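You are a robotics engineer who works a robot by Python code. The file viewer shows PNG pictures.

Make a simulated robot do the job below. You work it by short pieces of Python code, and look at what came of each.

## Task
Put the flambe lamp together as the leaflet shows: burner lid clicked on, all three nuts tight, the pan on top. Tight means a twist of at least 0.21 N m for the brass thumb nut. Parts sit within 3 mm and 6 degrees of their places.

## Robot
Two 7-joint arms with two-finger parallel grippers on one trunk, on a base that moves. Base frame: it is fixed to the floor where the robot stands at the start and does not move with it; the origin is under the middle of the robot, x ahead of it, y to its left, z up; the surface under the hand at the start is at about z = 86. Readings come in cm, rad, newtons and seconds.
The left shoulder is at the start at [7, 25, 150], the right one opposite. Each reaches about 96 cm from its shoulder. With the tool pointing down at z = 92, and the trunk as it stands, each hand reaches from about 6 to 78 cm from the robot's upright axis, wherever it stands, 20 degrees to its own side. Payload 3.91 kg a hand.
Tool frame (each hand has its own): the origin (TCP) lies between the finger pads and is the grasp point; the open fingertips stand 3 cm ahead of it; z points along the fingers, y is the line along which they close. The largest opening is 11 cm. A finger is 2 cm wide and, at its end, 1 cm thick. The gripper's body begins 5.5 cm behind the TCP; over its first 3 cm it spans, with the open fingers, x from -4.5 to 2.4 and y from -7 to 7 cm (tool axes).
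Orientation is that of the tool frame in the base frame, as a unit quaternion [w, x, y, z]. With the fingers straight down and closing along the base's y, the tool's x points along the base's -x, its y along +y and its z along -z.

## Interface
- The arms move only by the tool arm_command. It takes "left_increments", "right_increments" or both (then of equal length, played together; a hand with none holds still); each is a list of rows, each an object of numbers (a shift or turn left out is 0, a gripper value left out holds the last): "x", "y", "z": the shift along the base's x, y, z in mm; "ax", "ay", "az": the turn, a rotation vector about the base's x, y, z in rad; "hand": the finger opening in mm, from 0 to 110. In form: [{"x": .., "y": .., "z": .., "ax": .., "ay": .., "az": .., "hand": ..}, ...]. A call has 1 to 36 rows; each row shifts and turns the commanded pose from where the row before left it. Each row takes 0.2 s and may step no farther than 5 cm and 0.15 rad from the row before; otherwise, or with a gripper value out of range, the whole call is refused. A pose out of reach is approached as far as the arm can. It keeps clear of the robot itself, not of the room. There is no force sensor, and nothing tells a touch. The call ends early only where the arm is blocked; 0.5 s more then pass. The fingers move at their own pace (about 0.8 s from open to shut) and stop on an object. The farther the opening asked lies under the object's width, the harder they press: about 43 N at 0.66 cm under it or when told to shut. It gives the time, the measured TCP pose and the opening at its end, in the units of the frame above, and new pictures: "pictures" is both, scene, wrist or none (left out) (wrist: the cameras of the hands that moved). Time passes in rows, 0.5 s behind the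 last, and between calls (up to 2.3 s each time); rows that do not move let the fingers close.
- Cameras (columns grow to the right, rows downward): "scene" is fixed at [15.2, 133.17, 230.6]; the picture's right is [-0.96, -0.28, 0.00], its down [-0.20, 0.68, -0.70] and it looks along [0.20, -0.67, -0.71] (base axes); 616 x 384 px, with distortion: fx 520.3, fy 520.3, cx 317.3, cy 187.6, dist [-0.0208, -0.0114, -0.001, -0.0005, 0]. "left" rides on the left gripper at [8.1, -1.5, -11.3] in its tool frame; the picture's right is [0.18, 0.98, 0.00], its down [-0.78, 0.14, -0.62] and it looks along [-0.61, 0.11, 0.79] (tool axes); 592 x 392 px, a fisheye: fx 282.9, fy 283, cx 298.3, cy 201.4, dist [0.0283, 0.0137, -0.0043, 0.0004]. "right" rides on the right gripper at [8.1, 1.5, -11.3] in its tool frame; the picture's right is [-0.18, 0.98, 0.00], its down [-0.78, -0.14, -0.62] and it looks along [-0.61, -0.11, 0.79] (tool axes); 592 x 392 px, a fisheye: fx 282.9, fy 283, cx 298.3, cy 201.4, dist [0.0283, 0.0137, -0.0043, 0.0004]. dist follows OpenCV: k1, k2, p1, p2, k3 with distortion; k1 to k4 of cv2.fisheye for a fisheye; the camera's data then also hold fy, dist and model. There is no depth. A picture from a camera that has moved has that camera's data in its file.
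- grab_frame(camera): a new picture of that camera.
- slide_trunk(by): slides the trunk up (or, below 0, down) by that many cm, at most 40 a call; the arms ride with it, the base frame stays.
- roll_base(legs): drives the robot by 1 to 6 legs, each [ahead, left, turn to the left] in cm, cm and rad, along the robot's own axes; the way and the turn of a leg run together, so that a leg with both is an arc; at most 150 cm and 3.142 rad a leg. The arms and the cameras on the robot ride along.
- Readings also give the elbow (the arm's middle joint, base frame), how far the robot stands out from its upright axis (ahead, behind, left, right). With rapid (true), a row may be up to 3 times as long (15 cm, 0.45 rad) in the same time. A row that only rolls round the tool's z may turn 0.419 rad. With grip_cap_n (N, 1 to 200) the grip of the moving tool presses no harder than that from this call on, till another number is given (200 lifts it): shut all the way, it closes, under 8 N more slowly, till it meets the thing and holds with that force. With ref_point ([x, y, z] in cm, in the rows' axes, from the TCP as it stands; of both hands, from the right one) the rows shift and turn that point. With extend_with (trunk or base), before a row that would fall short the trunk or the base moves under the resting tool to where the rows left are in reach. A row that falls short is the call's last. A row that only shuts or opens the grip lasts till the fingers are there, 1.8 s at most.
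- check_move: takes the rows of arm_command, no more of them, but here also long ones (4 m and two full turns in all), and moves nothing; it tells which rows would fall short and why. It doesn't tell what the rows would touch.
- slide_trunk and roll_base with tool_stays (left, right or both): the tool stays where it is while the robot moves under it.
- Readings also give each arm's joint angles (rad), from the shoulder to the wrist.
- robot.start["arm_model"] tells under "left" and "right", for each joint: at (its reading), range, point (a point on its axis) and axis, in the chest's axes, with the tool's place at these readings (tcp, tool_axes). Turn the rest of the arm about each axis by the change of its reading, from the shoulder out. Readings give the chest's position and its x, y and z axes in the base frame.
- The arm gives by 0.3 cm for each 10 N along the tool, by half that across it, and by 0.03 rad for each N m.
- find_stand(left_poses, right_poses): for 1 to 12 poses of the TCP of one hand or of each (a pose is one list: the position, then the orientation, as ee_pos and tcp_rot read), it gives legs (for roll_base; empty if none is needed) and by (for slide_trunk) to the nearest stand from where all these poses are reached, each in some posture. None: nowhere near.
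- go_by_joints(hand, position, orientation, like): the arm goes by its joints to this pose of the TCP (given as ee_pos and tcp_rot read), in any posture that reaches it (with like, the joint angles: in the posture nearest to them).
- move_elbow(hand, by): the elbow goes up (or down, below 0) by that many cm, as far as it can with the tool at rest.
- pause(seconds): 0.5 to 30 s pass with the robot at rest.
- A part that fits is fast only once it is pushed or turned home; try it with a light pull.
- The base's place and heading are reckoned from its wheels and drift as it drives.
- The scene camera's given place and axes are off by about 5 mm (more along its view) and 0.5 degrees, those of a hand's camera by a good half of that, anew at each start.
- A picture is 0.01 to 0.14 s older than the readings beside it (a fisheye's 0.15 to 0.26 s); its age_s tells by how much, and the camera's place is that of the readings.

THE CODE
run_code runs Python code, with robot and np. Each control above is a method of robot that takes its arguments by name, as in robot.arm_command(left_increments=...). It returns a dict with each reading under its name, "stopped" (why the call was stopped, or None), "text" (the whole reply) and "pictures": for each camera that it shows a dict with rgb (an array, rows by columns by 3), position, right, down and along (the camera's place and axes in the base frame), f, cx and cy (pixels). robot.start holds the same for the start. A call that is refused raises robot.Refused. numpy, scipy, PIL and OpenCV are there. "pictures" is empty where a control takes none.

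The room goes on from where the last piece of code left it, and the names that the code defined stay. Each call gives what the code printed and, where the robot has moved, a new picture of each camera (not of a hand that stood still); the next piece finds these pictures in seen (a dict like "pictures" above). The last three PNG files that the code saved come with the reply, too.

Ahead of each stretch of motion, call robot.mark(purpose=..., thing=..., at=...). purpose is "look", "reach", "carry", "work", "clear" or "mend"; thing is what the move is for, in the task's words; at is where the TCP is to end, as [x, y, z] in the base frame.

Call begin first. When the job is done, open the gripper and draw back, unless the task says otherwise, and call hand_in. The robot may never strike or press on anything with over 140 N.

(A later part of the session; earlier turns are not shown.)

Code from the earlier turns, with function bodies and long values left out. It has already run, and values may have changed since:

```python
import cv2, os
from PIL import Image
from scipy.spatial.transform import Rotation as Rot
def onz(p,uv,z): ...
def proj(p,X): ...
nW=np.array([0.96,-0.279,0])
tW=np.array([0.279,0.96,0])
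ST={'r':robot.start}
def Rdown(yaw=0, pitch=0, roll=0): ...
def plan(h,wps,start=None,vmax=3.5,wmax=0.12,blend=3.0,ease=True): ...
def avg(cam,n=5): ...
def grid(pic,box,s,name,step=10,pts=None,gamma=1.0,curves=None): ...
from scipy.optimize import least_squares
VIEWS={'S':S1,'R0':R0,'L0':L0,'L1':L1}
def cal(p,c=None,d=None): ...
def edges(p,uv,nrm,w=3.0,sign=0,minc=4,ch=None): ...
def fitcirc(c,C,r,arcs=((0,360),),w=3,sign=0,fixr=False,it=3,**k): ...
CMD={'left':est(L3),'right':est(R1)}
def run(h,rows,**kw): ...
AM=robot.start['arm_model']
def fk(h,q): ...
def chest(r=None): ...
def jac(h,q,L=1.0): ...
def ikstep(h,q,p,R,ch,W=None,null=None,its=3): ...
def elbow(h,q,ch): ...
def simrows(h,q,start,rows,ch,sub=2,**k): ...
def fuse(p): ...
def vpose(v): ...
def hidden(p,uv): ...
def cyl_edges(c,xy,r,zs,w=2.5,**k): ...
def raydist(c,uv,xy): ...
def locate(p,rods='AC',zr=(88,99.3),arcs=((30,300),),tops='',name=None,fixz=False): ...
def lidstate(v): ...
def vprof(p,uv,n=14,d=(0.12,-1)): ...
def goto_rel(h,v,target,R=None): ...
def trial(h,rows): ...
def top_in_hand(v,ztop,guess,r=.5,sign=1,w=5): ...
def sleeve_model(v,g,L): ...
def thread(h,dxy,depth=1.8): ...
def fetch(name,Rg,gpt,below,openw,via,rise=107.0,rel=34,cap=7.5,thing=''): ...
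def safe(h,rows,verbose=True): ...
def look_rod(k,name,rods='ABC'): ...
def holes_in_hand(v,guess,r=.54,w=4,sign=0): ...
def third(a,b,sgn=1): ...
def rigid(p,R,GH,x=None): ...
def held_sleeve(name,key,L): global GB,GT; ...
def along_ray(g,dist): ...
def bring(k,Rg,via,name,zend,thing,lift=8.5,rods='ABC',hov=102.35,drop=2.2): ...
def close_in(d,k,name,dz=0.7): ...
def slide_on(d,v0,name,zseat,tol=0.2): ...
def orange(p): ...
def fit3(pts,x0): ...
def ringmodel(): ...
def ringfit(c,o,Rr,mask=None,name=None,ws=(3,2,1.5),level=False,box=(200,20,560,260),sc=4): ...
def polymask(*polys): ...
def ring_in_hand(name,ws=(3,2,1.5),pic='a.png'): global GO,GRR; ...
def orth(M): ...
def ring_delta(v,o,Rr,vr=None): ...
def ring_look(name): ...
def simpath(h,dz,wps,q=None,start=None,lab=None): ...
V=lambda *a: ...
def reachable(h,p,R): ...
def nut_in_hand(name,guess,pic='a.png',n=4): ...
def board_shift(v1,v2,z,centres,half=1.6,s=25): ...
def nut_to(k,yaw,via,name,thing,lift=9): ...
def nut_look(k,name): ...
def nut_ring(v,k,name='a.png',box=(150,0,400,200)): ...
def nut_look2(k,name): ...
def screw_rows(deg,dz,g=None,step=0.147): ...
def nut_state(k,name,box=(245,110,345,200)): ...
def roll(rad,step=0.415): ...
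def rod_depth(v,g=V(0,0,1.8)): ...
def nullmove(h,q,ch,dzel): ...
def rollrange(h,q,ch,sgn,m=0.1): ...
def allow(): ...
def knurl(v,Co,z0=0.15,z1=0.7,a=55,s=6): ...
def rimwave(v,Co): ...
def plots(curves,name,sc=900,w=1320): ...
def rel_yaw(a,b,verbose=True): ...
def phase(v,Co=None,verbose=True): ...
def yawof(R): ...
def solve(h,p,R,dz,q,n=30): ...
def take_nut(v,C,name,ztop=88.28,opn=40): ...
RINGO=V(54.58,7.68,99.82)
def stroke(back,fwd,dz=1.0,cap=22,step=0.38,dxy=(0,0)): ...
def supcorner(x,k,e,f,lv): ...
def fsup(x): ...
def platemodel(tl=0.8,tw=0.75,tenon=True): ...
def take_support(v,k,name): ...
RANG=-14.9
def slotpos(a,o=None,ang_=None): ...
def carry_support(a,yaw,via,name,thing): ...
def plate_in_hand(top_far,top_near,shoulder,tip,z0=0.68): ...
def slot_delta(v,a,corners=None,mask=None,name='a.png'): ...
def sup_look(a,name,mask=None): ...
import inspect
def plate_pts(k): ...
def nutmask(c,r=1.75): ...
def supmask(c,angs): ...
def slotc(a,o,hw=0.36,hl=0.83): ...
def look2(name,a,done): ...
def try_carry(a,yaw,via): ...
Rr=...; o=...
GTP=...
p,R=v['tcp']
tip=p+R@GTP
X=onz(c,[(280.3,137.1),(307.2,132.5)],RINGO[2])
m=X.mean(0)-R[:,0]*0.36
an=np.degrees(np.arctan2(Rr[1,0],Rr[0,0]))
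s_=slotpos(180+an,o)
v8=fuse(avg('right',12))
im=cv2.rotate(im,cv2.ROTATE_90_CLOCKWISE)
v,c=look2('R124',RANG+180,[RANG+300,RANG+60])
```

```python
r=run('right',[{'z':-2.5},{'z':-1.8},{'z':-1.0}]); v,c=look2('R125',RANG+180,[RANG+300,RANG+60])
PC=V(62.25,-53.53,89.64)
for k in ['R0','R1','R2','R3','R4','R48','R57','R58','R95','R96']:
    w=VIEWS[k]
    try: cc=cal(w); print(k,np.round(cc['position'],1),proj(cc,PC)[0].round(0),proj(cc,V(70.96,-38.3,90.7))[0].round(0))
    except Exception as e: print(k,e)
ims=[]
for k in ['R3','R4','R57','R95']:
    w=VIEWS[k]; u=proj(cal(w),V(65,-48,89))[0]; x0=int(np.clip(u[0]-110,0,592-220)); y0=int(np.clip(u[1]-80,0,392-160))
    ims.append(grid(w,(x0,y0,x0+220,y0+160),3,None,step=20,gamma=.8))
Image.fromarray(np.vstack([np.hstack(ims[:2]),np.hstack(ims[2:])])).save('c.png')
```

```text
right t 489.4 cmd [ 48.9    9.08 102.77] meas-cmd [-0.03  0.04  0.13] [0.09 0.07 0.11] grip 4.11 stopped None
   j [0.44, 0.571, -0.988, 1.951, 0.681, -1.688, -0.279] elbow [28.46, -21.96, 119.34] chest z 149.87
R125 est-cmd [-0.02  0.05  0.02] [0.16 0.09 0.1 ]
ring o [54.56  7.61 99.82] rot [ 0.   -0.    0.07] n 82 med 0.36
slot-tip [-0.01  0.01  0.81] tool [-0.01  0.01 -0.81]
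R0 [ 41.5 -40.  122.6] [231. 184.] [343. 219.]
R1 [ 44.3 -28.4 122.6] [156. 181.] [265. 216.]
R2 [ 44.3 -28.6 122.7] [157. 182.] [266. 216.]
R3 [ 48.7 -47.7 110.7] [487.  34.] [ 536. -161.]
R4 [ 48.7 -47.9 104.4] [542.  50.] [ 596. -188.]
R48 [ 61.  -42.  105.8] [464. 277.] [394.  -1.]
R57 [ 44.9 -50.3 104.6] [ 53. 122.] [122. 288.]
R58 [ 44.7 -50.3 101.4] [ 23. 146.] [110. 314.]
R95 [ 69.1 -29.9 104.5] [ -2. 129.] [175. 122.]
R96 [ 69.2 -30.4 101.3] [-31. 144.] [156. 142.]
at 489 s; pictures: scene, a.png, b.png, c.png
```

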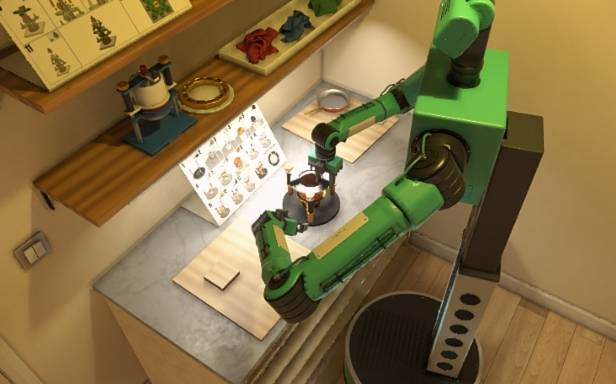

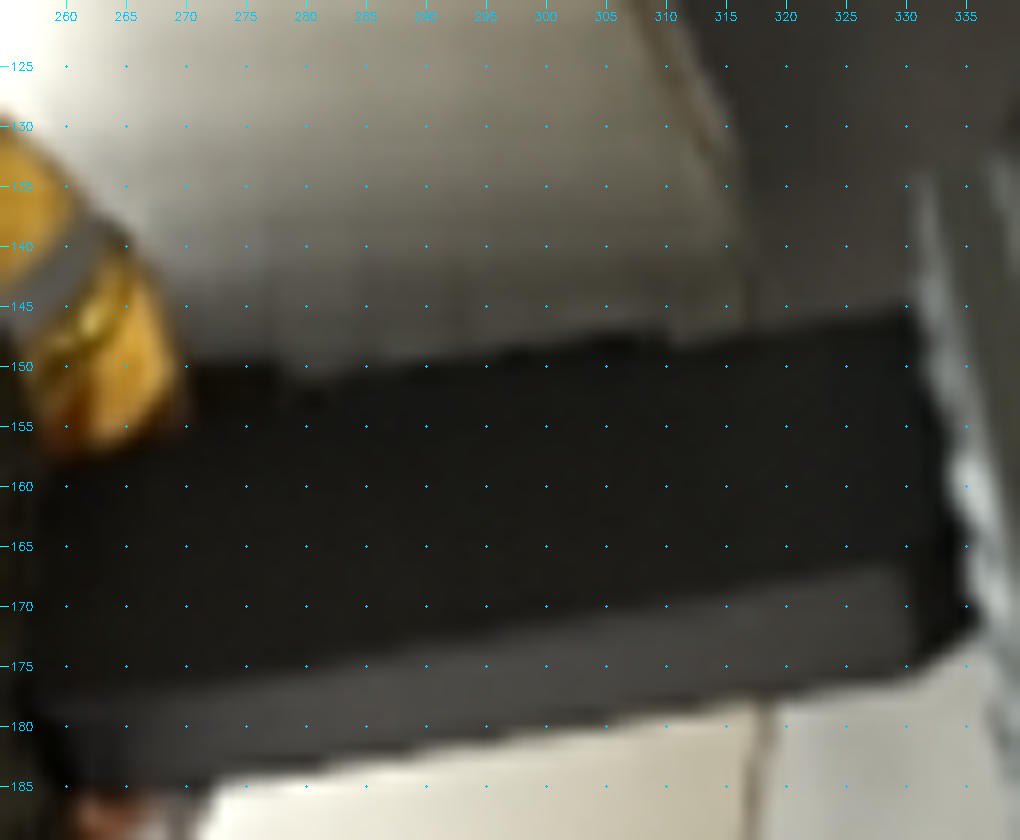

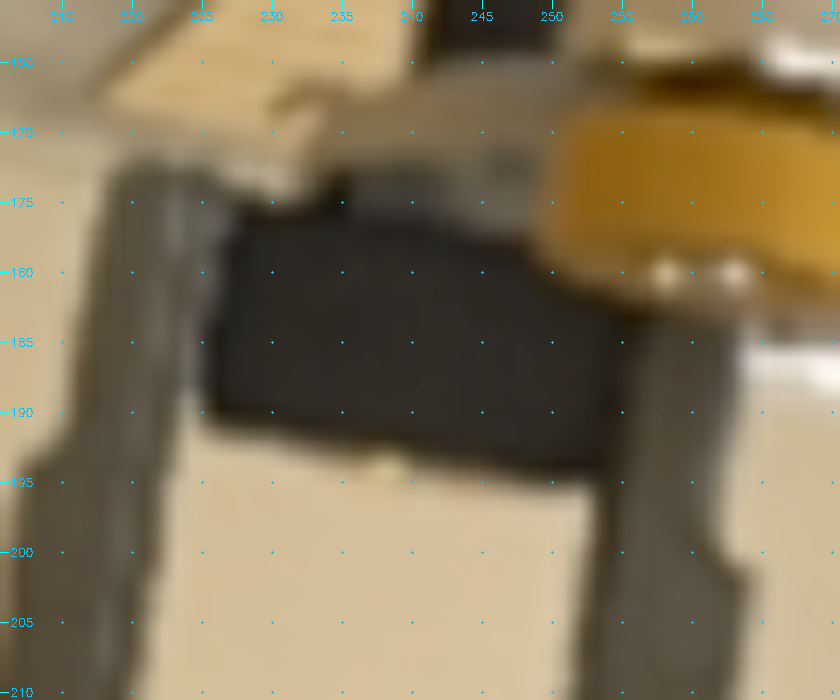

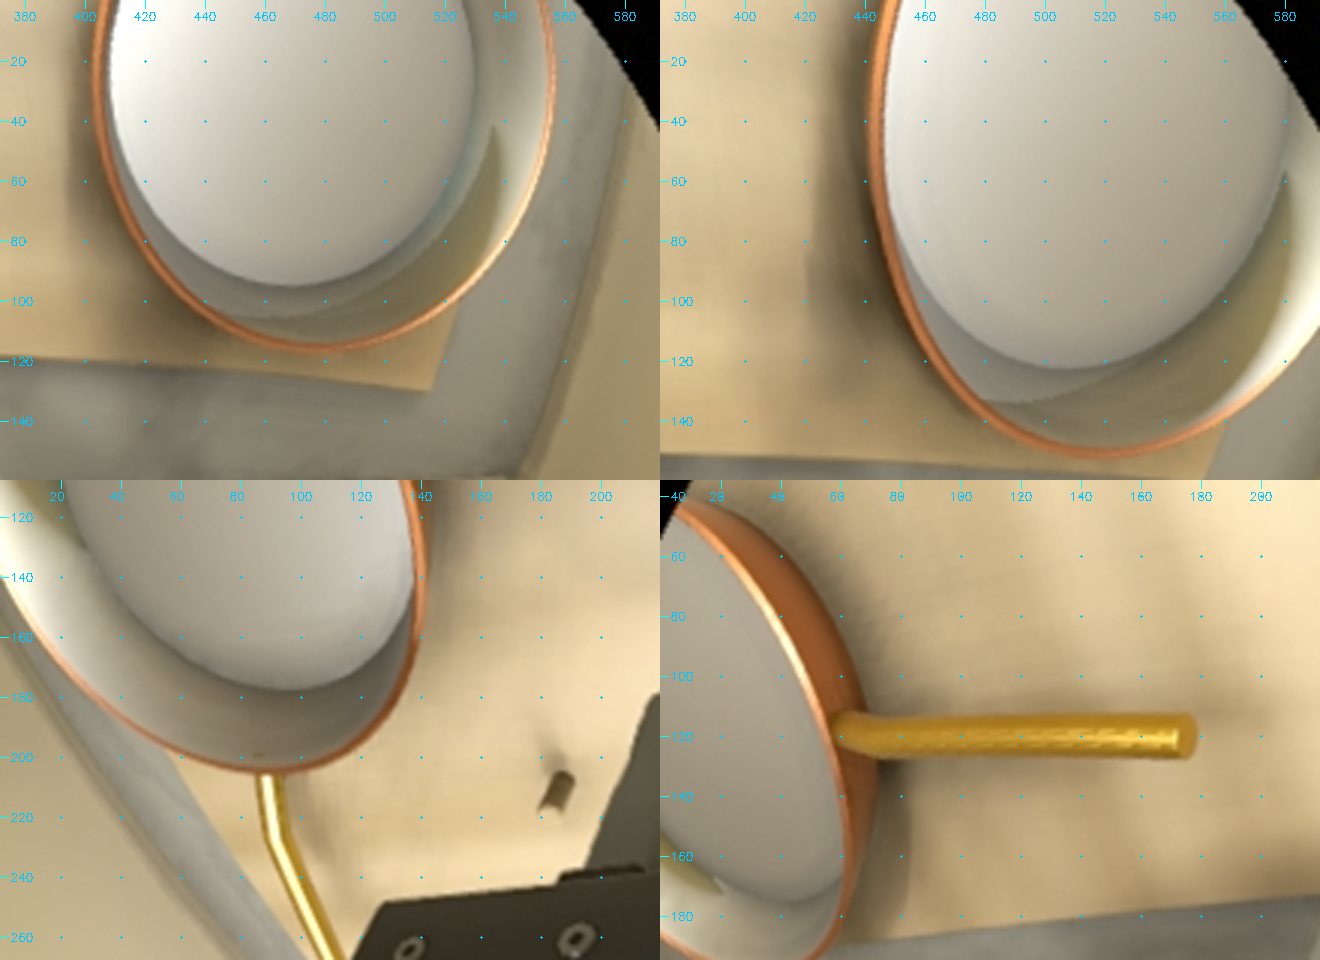

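```python
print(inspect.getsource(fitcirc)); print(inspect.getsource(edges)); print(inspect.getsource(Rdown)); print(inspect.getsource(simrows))
th=np.radians(np.arange(0,360,5))
circ=lambda o,r:np.array(o)+r*np.c_[np.cos(th),np.sin(th),0*th]
ims=[]
for k,box in (('R48',(372,120,592,380)),('R95',(0,20,220,280)),('R58',(0,20,220,280)),('R96',(0,20,220,280))):
    w=VIEWS[k]; cc=cal(w)
    ims.append(grid(w,box,3,None,step=20,gamma=.8,curves=[proj(cc,circ(PC,7.45)),proj(cc,circ([PC[0],PC[1],86.85],6.0)),proj(cc,circ([PC[0],PC[1],86.6],6.25))]))
Image.fromarray(np.hstack(ims[:2])).save('a.png'); Image.fromarray(np.hstack(ims[2:])).save('b.png')
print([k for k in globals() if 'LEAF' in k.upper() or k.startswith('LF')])
```

```text
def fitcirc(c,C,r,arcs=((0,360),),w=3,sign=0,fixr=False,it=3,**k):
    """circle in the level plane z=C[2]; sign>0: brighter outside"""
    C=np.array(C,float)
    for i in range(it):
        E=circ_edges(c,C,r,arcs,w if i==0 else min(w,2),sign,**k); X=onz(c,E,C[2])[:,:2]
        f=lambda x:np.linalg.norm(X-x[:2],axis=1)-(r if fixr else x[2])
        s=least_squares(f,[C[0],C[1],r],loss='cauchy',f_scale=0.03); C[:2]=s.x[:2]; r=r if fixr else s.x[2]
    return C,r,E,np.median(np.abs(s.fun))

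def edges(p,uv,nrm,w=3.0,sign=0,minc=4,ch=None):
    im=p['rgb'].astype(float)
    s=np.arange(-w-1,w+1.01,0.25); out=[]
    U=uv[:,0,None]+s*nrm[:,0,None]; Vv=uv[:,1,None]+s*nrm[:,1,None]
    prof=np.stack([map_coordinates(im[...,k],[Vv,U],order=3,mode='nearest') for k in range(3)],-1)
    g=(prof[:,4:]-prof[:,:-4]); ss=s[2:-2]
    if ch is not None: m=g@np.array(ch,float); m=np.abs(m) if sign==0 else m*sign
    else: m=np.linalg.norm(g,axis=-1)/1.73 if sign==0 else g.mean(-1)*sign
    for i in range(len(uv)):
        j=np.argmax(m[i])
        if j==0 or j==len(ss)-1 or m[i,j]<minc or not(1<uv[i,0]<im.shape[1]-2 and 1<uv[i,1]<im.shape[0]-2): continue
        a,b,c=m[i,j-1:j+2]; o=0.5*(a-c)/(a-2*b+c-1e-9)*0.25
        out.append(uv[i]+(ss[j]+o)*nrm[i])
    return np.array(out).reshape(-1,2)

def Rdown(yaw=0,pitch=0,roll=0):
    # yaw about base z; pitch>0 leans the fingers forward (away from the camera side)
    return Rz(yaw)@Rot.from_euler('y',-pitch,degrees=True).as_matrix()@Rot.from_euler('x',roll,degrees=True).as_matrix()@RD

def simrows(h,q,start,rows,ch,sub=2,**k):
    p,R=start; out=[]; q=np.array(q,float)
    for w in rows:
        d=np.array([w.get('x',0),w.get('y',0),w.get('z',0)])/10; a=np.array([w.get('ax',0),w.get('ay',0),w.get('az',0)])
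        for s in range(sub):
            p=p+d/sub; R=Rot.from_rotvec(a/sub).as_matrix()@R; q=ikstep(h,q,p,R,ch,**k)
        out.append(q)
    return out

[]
at 489 s; pictures: a.png, b.png
```

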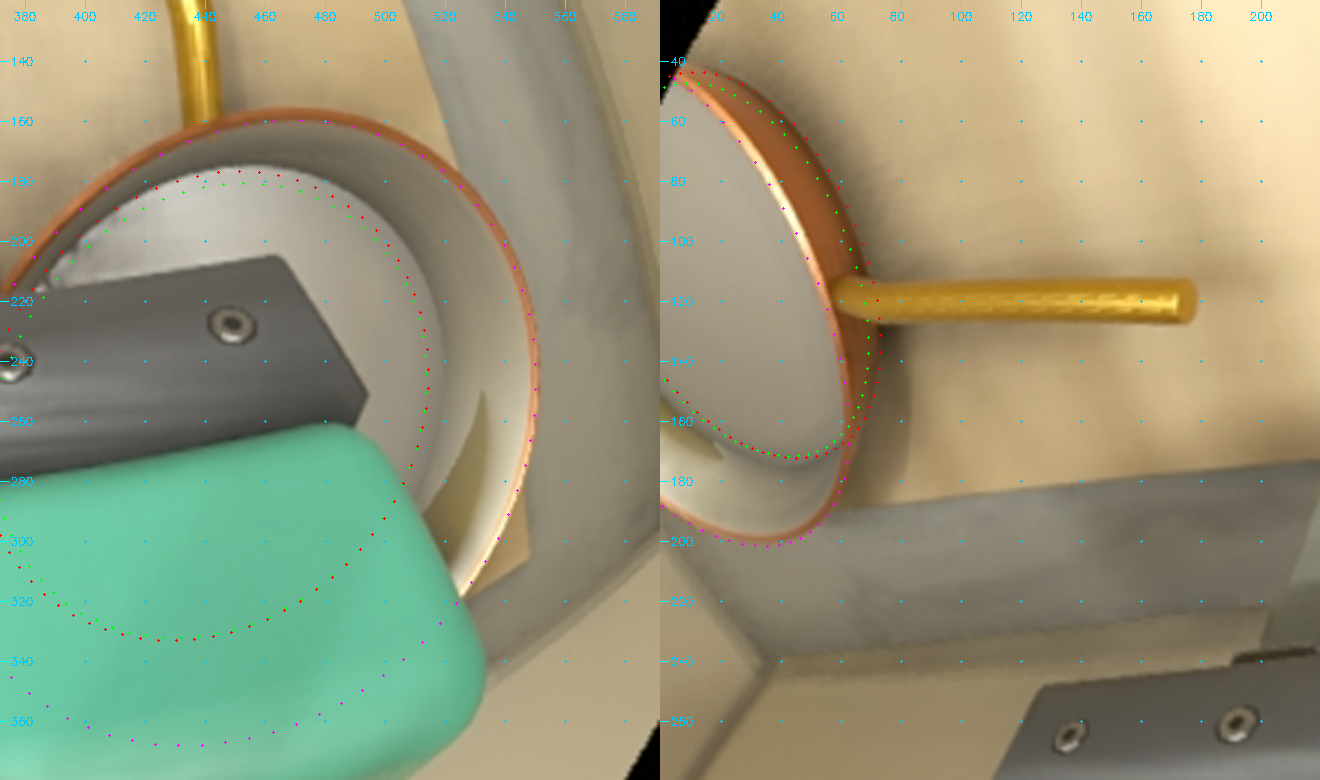

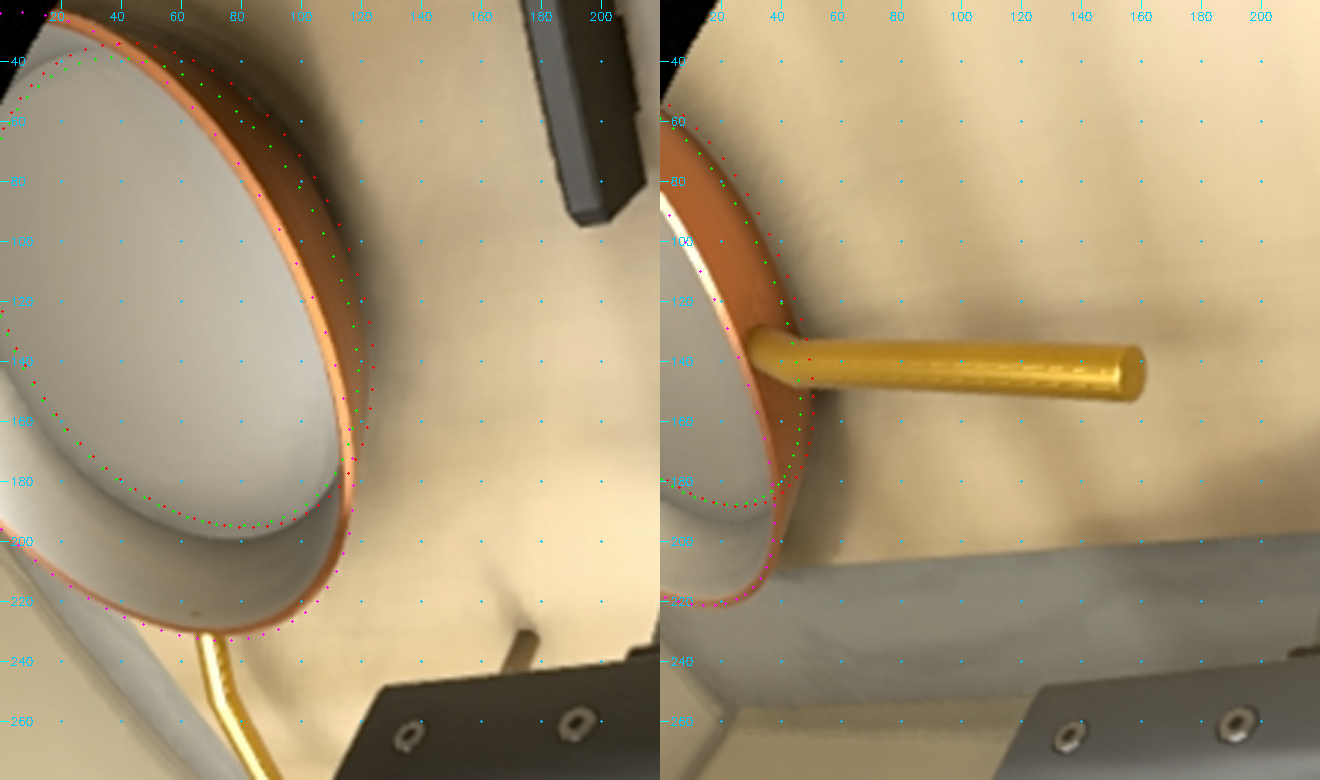

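```python
def cedge(cc,o,r,w,sign,ch=None,minc=5,mask=None,Q=np.eye(3),step=4):
    t=np.radians(np.arange(0,360,step)); E=(Q@np.c_[np.cos(t),np.sin(t),0*t].T).T
    X=np.array(o)+r*E; uv=proj(cc,X); tn=proj(cc,X+0.05*np.cross(Q[:,2],E))-uv; tn/=np.linalg.norm(tn,axis=1)[:,None]; nr=np.c_[tn[:,1],-tn[:,0]]
    nr*=np.sign(((proj(cc,X+0.05*E)-uv)*nr).sum(1))[:,None]
    ok=(uv[:,0]>6)&(uv[:,0]<586)&(uv[:,1]>6)&(uv[:,1]<385)&(np.hypot(uv[:,0]-298,uv[:,1]-201)<322)
    if mask is not None: ok&=~mask(uv)
    out=[]
    for i in np.where(ok)[0]:
        e=edges(cc,uv[i:i+1],nr[i:i+1],w=w,sign=sign,ch=ch,minc=minc)
        if len(e): out.append(e[0])
    return np.array(out).reshape(-1,2)
ks=['R3','R4','R48','R57','R58','R95','R96']; CC={k:cal(VIEWS[k]) for k in ks}
MB=polymask([(0,260),(125,243),(465,198),(500,250),(540,330),(540,392),(0,392)])
x=np.r_[PC[:2],89.7,7.3,86.9,6.25,np.zeros(3*len(ks))]
for w in (5,3,2):
    obs=[]
    for i,k in enumerate(ks):
        d=x[6+3*i:9+3*i]; cc=CC[k]
        Ei=cedge(cc,V(x[0],x[1],x[2])+d,x[3],w,1,ch=(1,0,-1),minc=12,mask=MB)
        Eb=cedge(cc,V(x[0],x[1],x[4])+d,x[5],w,0,minc=4,mask=MB)
        if len(Eb): Eb=Eb[np.linalg.norm(onz(cc,Eb,x[2]+d[2])[:,:2]-x[:2]-d[:2],axis=1)<x[3]-0.45]
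        obs.append((Ei,Eb))
    def f(y):
        out=[y[6:]/0.1*0.05]
        for i,k in enumerate(ks):
            d=y[6+3*i:9+3*i]
            for E,z,r in((obs[i][0],y[2],y[3]),(obs[i][1],y[4],y[5])):
                if len(E): out.append(np.linalg.norm(onz(CC[k],E,z+d[2])[:,:2]-y[:2]-d[:2],axis=1)-r)
        return np.concatenate(out)
    s=least_squares(f,x,loss='cauchy',f_scale=0.04); x=s.x
print(x[:6],'slope',np.degrees(np.arctan2(x[3]-x[5],x[2]-x[4])),np.median(np.abs(s.fun))); print(x[6:].reshape(-1,3)); print([(len(a),len(b)) for a,b in obs])
ims=[]
for k,box in (('R48',(372,120,592,380)),('R95',(0,20,220,280)),('R58',(0,20,220,280)),('R4',(372,0,592,260))):
    i=ks.index(k); d=x[6+3*i:9+3*i]; cc=CC[k]
    ims.append(grid(VIEWS[k],box,3,None,step=20,gamma=.8,curves=[proj(cc,circ(V(x[0],x[1],x[2])+d,x[3])),proj(cc,circ(V(x[0],x[1],x[4])+d,x[5])),proj(cc,circ(V(x[0],x[1],86.6)+d,6.25))]))
Image.fromarray(np.hstack(ims[:2])).save('a.png'); Image.fromarray(np.hstack(ims[2:])).save('b.png'); XP=x.copy()
```

```text
[ 62.33 -53.28  89.71   7.14  87.48   6.12] slope 24.61011530000324 0.011189663199768773
[[ 0.03  0.02  0.14]
 [ 0.04  0.01  0.09]
 [-0.    0.12  0.2 ]
 [-0.13 -0.18  0.  ]
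 [-0.27 -0.31 -0.04]
 [-0.09 -0.   -0.09]
 [ 0.09 -0.02 -0.04]]
[(54, 43), (40, 33), (43, 35), (64, 57), (51, 29), (41, 18), (27, 9)]
at 489 s; pictures: a.png, b.png
```

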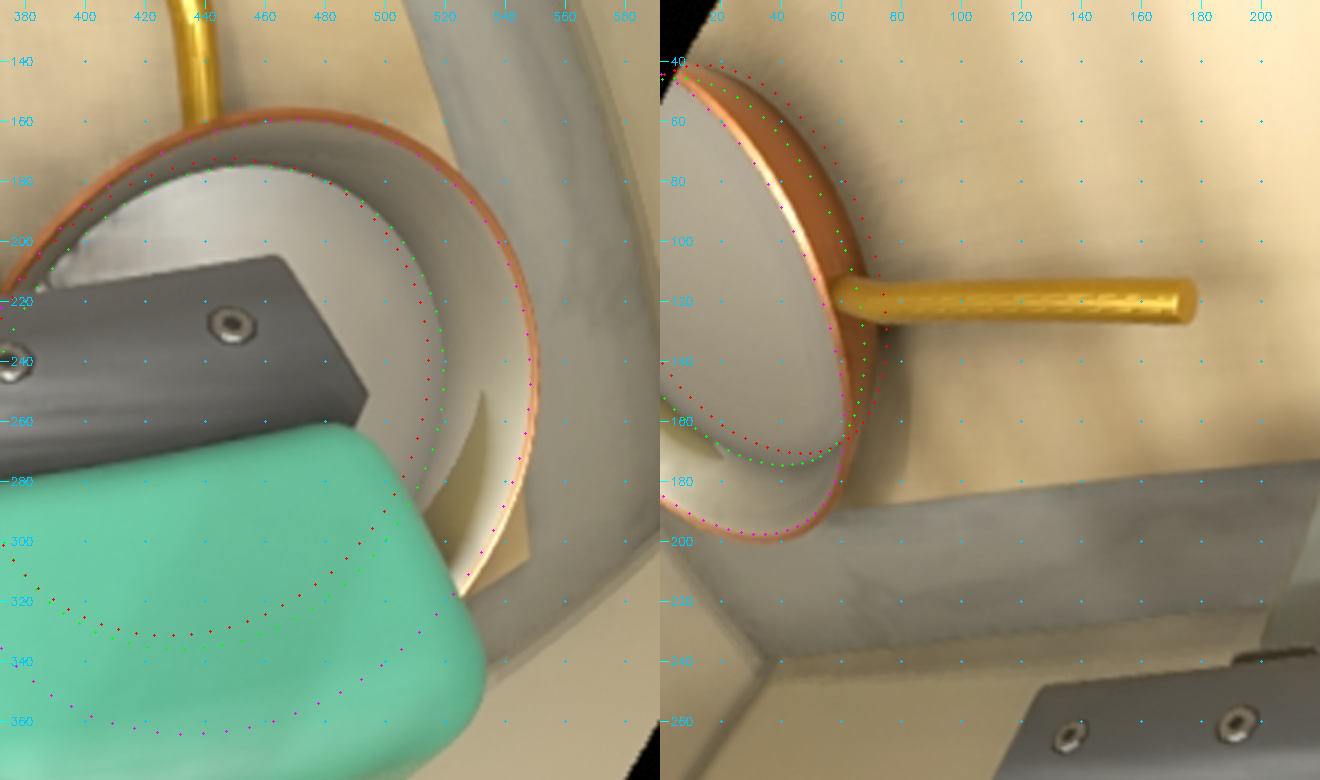

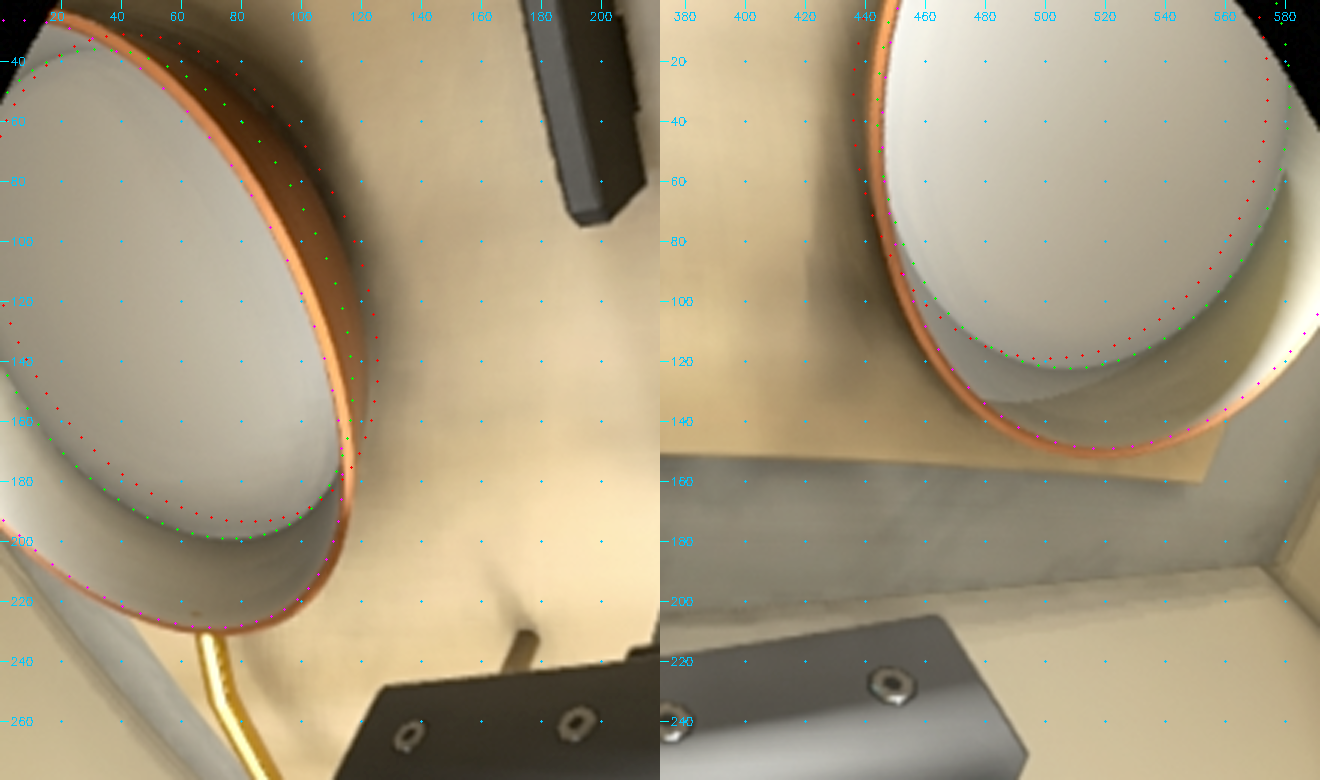

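```python
PC=V(62.33,-53.28,89.71); AL=24.6
def pangrip(C,e,beta=0,flip=False):
    R=Rdown(e-90,0,-AL) if not flip else Rdown(e+90,0,AL)
    R=R@Rot.from_euler('y',beta,degrees=True).as_matrix()
    E=V(np.cos(np.radians(e)),np.sin(np.radians(e)),0); tip=C+6.42*E+[0,0,-1.86]
    return tip-3*R[:,2],R
HP=[(11,1.5,-11.3),(11,1.5,-14),(8,4,-12),(8,-2,-12),(2.4,7,-6),(2.4,-7,-6),(-4.5,7,-6),(-4.5,-7,-6)]
PF=V(RINGO[0],RINGO[1],102.17+3.11)
for e0 in (150,165,180):
  for beta in (0,):
    for dh in (-135,):
        pg,Rg=pangrip(PC,e0,beta); pf,Rf=pangrip(PF,e0+dh,beta)
        print('e0',e0,'beta',beta,'grip',pg,'final',pf,'hand t min %.1f'%min((pg+Rg@np.array(h))@tW for h in HP),'wrist',pf-19*Rf[:,2],(pf-19*Rf[:,2])@nW)
        p0,R0_=CMD['right']
        mid=[pangrip(C,e,beta) for C,e in ((V(56,-42,100),e0-15),(V(52,-18,107),e0+dh/2),(PF+[-1,-3,2.0],e0+dh+15))]
        simpath('right',0,[('',p0+[0,0,4.5],R0_),('',V(50,-20,105),Rdown(75,0,-12)),('hover',pg-5*Rg[:,2],Rg),('grip',pg,Rg),('up',pg+[0,0,4],Rg),('m1',)+mid[0],('m2',)+mid[1],('m3',)+mid[2],('above',pf+[0,0,1.5],Rf),('place',pf,Rf),('out',pf-3*Rf[:,2],Rf)])
```

```text
e0 150 beta 0 grip [ 55.69 -49.45  90.58] final [ 61.99   9.66 106.15] hand t min -41.2 wrist [ 69.63  11.71 123.42] 63.57464115675577
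  hover  q [ 0.18  1.17 -0.72  1.17  1.08 -0.58 -0.99] minmargin 0.57(j4) elbow t -33.6 z 134 shelf 14.9
  grip   q [ 0.28  1.03 -0.73  0.93  1.14 -0.55 -1.19] minmargin 0.90(j4) elbow t -30.8 z 129 shelf 18.6
  up     q [ 0.25  1.12 -0.72  1.07  1.12 -0.6  -1.1 ] minmargin 0.94(j4) elbow t -30.3 z 132 shelf 17.5
  m1     q [ 0.03  1.29 -0.65  1.7   0.66 -0.9  -0.15] minmargin 0.81(j4) elbow t -34.1 z 138 shelf 16.6
  m2     q [ 0.35  0.67 -0.65  1.9   0.44 -2.05  0.75] minmargin -0.04(j6) elbow t -33.7 z 120 shelf 11.7
  m3     q [ 0.54  0.07 -0.47  1.42  0.28 -2.3   1.51] minmargin -0.29(j6) elbow t -16.1 z 116 shelf 5.5
  above  q [ 0.56 -0.   -0.36  1.32  0.25 -2.27  1.7 ] minmargin -0.28(j6) elbow t 6.9 z 117 shelf 5.4
  place  q [ 0.55 -0.   -0.37  1.29  0.24 -2.23  1.69] minmargin -0.22(j6) elbow t 9.1 z 117 shelf 7.1
  out    q [ 0.6  -0.01 -0.36  1.29  0.25 -2.28  1.7 ] minmargin -0.27(j6) elbow t 9.9 z 118 shelf 4.3
e0 165 beta 0 grip [ 54.92 -51.3   90.58] final [ 61.22  11.51 106.15] hand t min -45.1 wrist [ 68.07  15.47 123.42] 61.03237775140709
  hover  q [ 0.18  1.19 -0.72  1.07  1.48 -0.52 -1.62] minmargin 0.57(j4) elbow t -34.1 z 134 shelf 15.0
  grip   q [ 0.28  1.02 -0.7   0.82  1.51 -0.54 -1.83] minmargin 0.78(j4) elbow t -31.0 z 129 shelf 18.8
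  up     q [ 0.25  1.13 -0.71  0.97  1.48 -0.56 -1.69] minmargin 0.83(j4) elbow t -30.4 z 133 shelf 17.6
  m1     q [-0.    1.39 -0.71  1.69  0.73 -0.67 -0.39] minmargin 0.83(j4) elbow t -35.1 z 141 shelf 17.3
  m2     q [ 0.3   0.75 -0.68  2.02  0.41 -1.96  0.57] minmargin 0.05(j6) elbow t -35.0 z 122 shelf 15.3
  m3     q [ 0.52  0.07 -0.56  1.47  0.23 -2.29  1.31] minmargin -0.29(j6) elbow t -18.8 z 116 shelf 7.4
  above  q [ 0.55 -0.01 -0.45  1.34  0.2  -2.27  1.49] minmargin -0.29(j6) elbow t 6.9 z 117 shelf 5.9
  place  q [ 0.55 -0.01 -0.46  1.31  0.2  -2.23  1.49] minmargin -0.23(j6) elbow t 9.5 z 117 shelf 7.3
  out    q [ 0.59 -0.03 -0.45  1.31  0.2  -2.28  1.5 ] minmargin -0.27(j6) elbow t 10.6 z 118 shelf 4.5
e0 180 beta 0 grip [ 54.66 -53.28  90.58] final [ 60.    13.1  106.15] hand t min -48.5 wrist [ 65.6   18.7  123.42] 57.755591166279245
  hover  q [ 0.19  1.13 -0.62  0.89  1.79 -0.64 -2.27] minmargin 0.57(j4) elbow t -34.3 z 133 shelf 14.9
  grip   q [ 0.35  0.96 -0.62  0.6   1.76 -0.68 -2.45] minmargin 0.55(j7) elbow t -29.8 z 128 shelf 18.7
  up     q [ 0.28  1.08 -0.64  0.8   1.75 -0.67 -2.3 ] minmargin 0.60(j7) elbow t -29.3 z 131 shelf 17.5
  m1     q [ 0.    1.45 -0.77  1.63  0.93 -0.46 -0.77] minmargin 0.83(j7) elbow t -35.5 z 144 shelf 17.2
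  m2     q [ 0.23  0.84 -0.7   2.11  0.39 -1.84  0.4 ] minmargin 0.17(j6) elbow t -35.5 z 123 shelf 18.1
  m3     q [ 0.49  0.08 -0.65  1.55  0.17 -2.29  1.11] minmargin -0.28(j6) elbow t -22.0 z 115 shelf 10.5
  above  q [ 0.53 -0.02 -0.54  1.39  0.14 -2.27  1.28] minmargin -0.28(j6) elbow t 6.4 z 116 shelf 7.7
  place  q [ 0.52 -0.02 -0.54  1.36  0.14 -2.24  1.28] minmargin -0.23(j6) elbow t 9.6 z 116 shelf 8.8
  out    q [ 0.57 -0.04 -0.54  1.37  0.14 -2.28  1.29] minmargin -0.28(j6) elbow t 10.8 z 117 shelf 6.4
at 489 s; pictures: none, as the robot has not moved
```

```python
ch=chest(); rg=np.array(AM['right']['range'])
def follow(q,wps,start):
    rows=plan('right',wps,start=start); return np.array(simrows('right',q,start,rows,ch))
def swivel(q,p,R,dz):
    z0=elbow('right',q,ch)[2]
    for i in range(400):
        J=jac('right',q)[0]; n=np.linalg.svd(J)[2][-1]; g=(elbow('right',q+1e-3*n,ch)[2]-elbow('right',q,ch)[2])/1e-3
        e=z0+dz-elbow('right',q,ch)[2]
        if abs(e)<0.05 or abs(g)<0.5: break
        q=ikstep('right',q+n*np.clip(e/g,-.03,.03),p,R,ch)
    return q
def shelfd(q):
    E=elbow('right',q,ch); W=ch[0]+ch[1]@fk('right',q)[2][5]; s=np.linspace(0,1,30)[:,None]; F=E*(1-s)+W*s
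    return np.hypot(np.maximum(63.0-F@nW,0),np.maximum(130.5-F[:,2],0)).min()
q0=np.array(ST['r']['right_joint angles']); st0=(ch[0]+ch[1]@fk('right',q0)[0],CMD['right'][1])
for e0,beta in ((165,0),(155,15),(145,25),(155,-15),(175,-15)):
    pg,Rg=pangrip(PC,e0,beta); pf,Rf=pangrip(PF,e0-135,beta); W=pf-19*Rf[:,2]
    print('e0',e0,'beta',beta,'hand t min %.1f'%min((pg+Rg@np.array(h))@tW for h in HP),'wrist',W,'n %.1f'%(W@nW),'cam',pf+Rf@np.array(HP[0]), 'start reach %.1f'%np.linalg.norm(pg-19*Rg[:,2]-V(13.1,-1.6,150)))
    q=follow(q0,[(V(50,-20,105),Rdown(75,0,-12)),(pg,Rg),pangrip(V(52,-18,107),e0-67,beta),(pf+[0,0,2],Rf)],st0)[-1]
    for dz in (0,5,5,5,5):
        q=swivel(q,pf+[0,0,2],Rf,dz) if dz else q
        print('    q',q.round(2),'elbow',elbow('right',q,ch).round(0),'shelf %.1f'%shelfd(q))
```

```text
e0 165 beta 0 hand t min -45.1 wrist [ 68.07  15.47 123.42] n 61.0 cam [ 60.98  24.07 115.8 ] start reach 72.2
    q [ 0.56 -0.01 -0.46  1.35  0.21 -2.28  1.5 ] elbow [ 36.  -0. 117.] shelf 5.4
    q [ 0.75  0.23 -0.89  1.35  0.81 -2.12  1.85] elbow [ 41.  -9. 122.] shelf 5.4
    q [ 0.91  0.32 -1.18  1.35  1.1  -1.96  1.98] elbow [ 44. -13. 127.] shelf 5.4
    q [ 1.07  0.36 -1.44  1.35  1.32 -1.8   2.04] elbow [ 47. -14. 132.] shelf 5.4
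    q [ 1.23  0.36 -1.69  1.35  1.51 -1.64  2.07] elbow [ 49. -14. 137.] shelf 4.9
e0 155 beta 15 hand t min -38.3 wrist [ 70.87   7.55 122.74] n 65.9 cam [ 66.04  19.22 117.94] start reach 69.8
    q [ 0.55 -0.02 -0.22  1.3   0.38 -2.27  1.64] elbow [ 36.  -0. 117.] shelf 5.8
    q [ 0.72  0.3  -0.76  1.3   1.07 -2.01  1.99] elbow [ 40. -12. 122.] shelf 5.8
    q [ 0.88  0.41 -1.08  1.3   1.34 -1.83  2.06] elbow [ 42. -16. 127.] shelf 5.4
    q [ 1.04  0.46 -1.37  1.3   1.56 -1.66  2.08] elbow [ 45. -18. 132.] shelf 4.3
    q [ 1.21  0.47 -1.65  1.3   1.76 -1.5   2.07] elbow [ 47. -18. 137.] shelf 2.8
e0 145 beta 25 hand t min -32.6 wrist [ 70.69   1.08 121.55] n 67.6 cam [ 68.78  14.17 118.81] start reach 70.8
    q [ 0.52 -0.04 -0.03  1.31  0.47 -2.25  1.76] elbow [ 34.  -0. 116.] shelf 6.9
    q [ 0.52 -0.04 -0.03  1.31  0.47 -2.25  1.76] elbow [ 34.  -0. 116.] shelf 6.9
    q [ 0.52 -0.04 -0.03  1.31  0.47 -2.25  1.76] elbow [ 34.  -0. 116.] shelf 6.9
    q [ 0.52 -0.04 -0.03  1.31  0.47 -2.25  1.76] elbow [ 34.  -0. 116.] shelf 6.9
    q [ 0.52 -0.04 -0.03  1.31  0.47 -2.25  1.76] elbow [ 34.  -0. 116.] shelf 6.9
e0 155 beta -15 hand t min -46.5 wrist [ 66.98  18.25 122.74] n 59.2 cam [ 61.28  25.37 112.77] start reach 73.9
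    q [ 0.54 -0.05 -0.48  1.34 -0.06 -2.29  1.53] elbow [ 35.   1. 117.] shelf 6.9
    q [ 0.74  0.19 -0.92  1.34  0.62 -2.19  1.95] elbow [ 41.  -8. 122.] shelf 6.9
    q [ 0.91  0.28 -1.21  1.34  0.94 -2.05  2.12] elbow [ 44. -11. 127.] shelf 6.9
    q [ 1.07  0.32 -1.47  1.34  1.18 -1.9   2.21] elbow [ 47. -12. 132.] shelf 6.9
    q [ 1.23  0.31 -1.72  1.34  1.38 -1.75  2.25] elbow [ 49. -12. 137.] shelf 6.5
e0 175 beta -15 hand t min -51.1 wrist [ 62.61  21.85 122.74] n 54.0 cam [ 54.83  26.59 112.77] start reach 78.1
    q [ 0.49 -0.05 -0.59  1.44 -0.14 -2.25  1.25] elbow [ 33.   1. 115.] shelf 10.7
    q [ 0.71  0.17 -0.98  1.44  0.47 -2.19  1.67] elbow [ 40.  -7. 120.] shelf 10.7
    q [ 0.88  0.25 -1.25  1.44  0.79 -2.07  1.86] elbow [ 44. -10. 125.] shelf 10.7
    q [ 1.04  0.29 -1.49  1.44  1.02 -1.94  1.98] elbow [ 47. -11. 130.] shelf 10.7
    q [ 1.2   0.28 -1.71  1.44  1.22 -1.79  2.05] elbow [ 49. -11. 135.] shelf 10.4
at 489 s; pictures: none, as the robot has not moved
```

```python
def rep(lab,qs):
    qs=np.atleast_2d(qs); E=np.array([elbow('right',x,ch) for x in qs]); m=np.minimum(qs-rg[:,0],rg[:,1]-qs).min(0)
    print('   %-6s'%lab,qs[-1].round(2),'margin %.2f(j%d)'%(m.min(),m.argmin()+1),'elbow',E[-1].round(0),'t %.1f'%(E@tW).min(),'zmax %.0f'%E[:,2].max(),'shelf %.1f'%min(shelfd(x) for x in qs))
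for e0,beta in ((165,-5),):
  pg,Rg=pangrip(PC,e0,beta); pf,Rf=pangrip(PF,e0-135,beta)
  qg=follow(q0,[(V(50,-20,105),Rdown(75,0,-12)),(pg-4*Rg[:,2],Rg),(pg,Rg)],st0)[-1]
  for dz in (0,3,5,7,9):
    q=swivel(qg,pg,Rg,dz) if dz else qg; print(e0,beta,dz); rep('grip',q)
    qs=follow(q,[(pg+[0,0,5],Rg),pangrip(V(55,-38,101),e0-25,beta),pangrip(V(52,-14,107),e0-85,beta),(pf+[0,0,1.2],Rf)],(pg,Rg)); rep('carry',qs)
print('flipped')
for e0 in (185,):
    pg,Rg=pangrip(PC,e0,0,True); pf,Rf=pangrip(PF,e0+225,0,True)
    qs=follow(q0,[(V(50,-20,105),Rdown(-5,0,0)),(pg-4*Rg[:,2],Rg),(pg,Rg)],st0); rep('grip',qs)
    qs=follow(qs[-1],[(pg+[0,0,5],Rg),pangrip(V(52,-32,103),e0+40,0,True),pangrip(V(46,-15,107),e0+120,0,True),pangrip(V(48,0,107),e0+190,0,True),(pf+[0,0,1.2],Rf)],(pg,Rg)); rep('carry',qs)
```

```text
165 -5 0
   grip   [ 0.29  1.   -0.65  0.74  1.71 -0.61 -2.07] margin 0.70(j4) elbow [ 21. -35. 129.] t -27.3 zmax 129 shelf 20.7
   carry  [ 0.56  0.   -0.53  1.35  0.18 -2.26  1.51] margin -0.26(j6) elbow [ 36.  -1. 117.] t -35.0 zmax 141 shelf 6.8
165 -5 3
   grip   [ 0.46  1.07 -1.08  0.74  2.06 -0.5  -2.14] margin 0.70(j4) elbow [ 23. -36. 132.] t -28.0 zmax 132 shelf 19.6
   carry  [ 0.74  0.21 -0.91  1.35  0.72 -2.13  1.84] margin -0.12(j6) elbow [ 40.  -8. 122.] t -34.6 zmax 144 shelf 6.8
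165 -5 5
   grip   [ 0.62  1.09 -1.45  0.74  2.39 -0.43 -2.26] margin 0.48(j5) elbow [ 25. -36. 134.] t -27.9 zmax 134 shelf 18.6
   carry  [ 1.03  0.33 -1.41  1.35  1.2  -1.86  2.04] margin 0.15(j6) elbow [ 46. -13. 130.] t -34.0 zmax 146 shelf 6.8
165 -5 7
   grip   [ 0.83  1.08 -1.9   0.74  2.86 -0.37 -2.49] margin 0.00(j5) elbow [ 28. -36. 136.] t -26.9 zmax 136 shelf 17.3
   carry  [ 1.71  0.   -2.61  1.35  5.4   1.07 -1.22] margin -2.54(j5) elbow [ 53.  -1. 154.] t -30.0 zmax 161 shelf 5.0
165 -5 9
   grip   [ 1.1   0.96 -2.63  0.74  3.82 -0.42 -3.  ] margin -0.96(j5) elbow [ 33. -34. 138.] t -23.4 zmax 138 shelf 14.9
   carry  [ 1.32  0.31 -1.87  1.35  4.7   1.56 -1.04] margin -1.84(j5) elbow [ 50. -12. 140.] t -32.2 zmax 149 shelf 5.8
flipped
   grip   [ 0.34  0.79  0.07  0.49  1.19 -0.91  0.48] margin 0.32(j6) elbow [ 24. -30. 124.] t -30.1 zmax 128 shelf 11.5
   carry  [ 0.86  0.27 -1.18  1.41  0.93 -2.02 -1.44] margin -0.04(j6) elbow [ 43. -11. 125.] t -31.7 zmax 129 shelf 5.6
at 489 s; pictures: none, as the robot has not moved
```

```python
def chkpath(wps,h='right',start=None):
    p,R=start or CMD[h]; rows=[]
    for w in wps:
        d=(np.array(w[0])-p)*10; a=Rot.from_matrix(w[1]@R.T).as_rotvec(); rows.append(dict(x=d[0],y=d[1],z=d[2],ax=a[0],ay=a[1],az=a[2])); p,R=np.array(w[0]),w[1]
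    return robot.check_move(**{h+'_increments':rows})['text'][:900]
p0,R0_=CMD['right']
for e0,beta in ((165,-5),(170,0)):
    pg,Rg=pangrip(PC,e0,beta); pf,Rf=pangrip(PF,e0-135,beta)
    wps=[(p0+[0,0,4.5],R0_),(V(50,-20,105),Rdown(75,0,-12)),(pg-4*Rg[:,2],Rg),(pg,Rg),(pg+[0,0,5],Rg),pangrip(V(55,-38,101),e0-25,beta),pangrip(V(53,-26,105),e0-55,beta),pangrip(V(52,-14,107),e0-85,beta),pangrip(V(53,-3,107),e0-110,beta),(pf+[0,0,1.2],Rf),(pf,Rf),(pf-3*Rf[:,2],Rf)]
    print(chkpath(wps))
```

```text
every row is in reach
every row is in reach
at 489 s; pictures: scene
```

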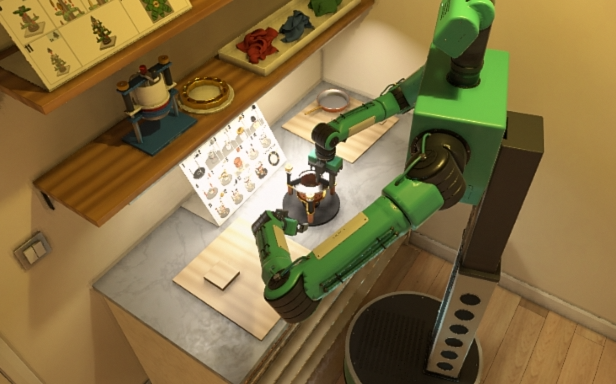

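```python
NT=lambda n,t,z:V(n*nW[0]+t*tW[0],n*nW[1]+t*tW[1],z)
vs=avg('scene',8); cs=cal(vs)
line=lambda n,z,t0=-45,t1=90:np.array([NT(n,t,z) for t in np.arange(t0,t1,3)])
q=np.array(ST['r']['right_joint angles']); W=ch[0]+ch[1]@fk('right',q)[2][5]
Rs=np.array([cs['right'],cs['down']]); sph=lambda W,r:W+r*(np.cos(th)[:,None]*Rs[0]+np.sin(th)[:,None]*Rs[1])
grid(vs,(20,60,340,260),4,'a.png',step=0,gamma=.7,curves=[proj(cs,line(64,131)),proj(cs,line(63,130.5))])
p,R=VIEWS['R125']['tcp']
grid(vs,(290,105,370,195),11,'b.png',step=0,gamma=.6,curves=[proj(cs,sph(W,4.5))],pts=proj(cs,[p+R@np.array(h) for h in HP[:2]]+[p+R@V(8.1,1.5,-11.3)]))
vl=avg('left'); cl=cal(vl); grid(vl,(0,0,592,392),2,'c.png',step=0,gamma=.7,curves=[proj(cl,line(64,131,-45,40))])
```

```text
at 489 s; pictures: a.png, b.png, c.png
```

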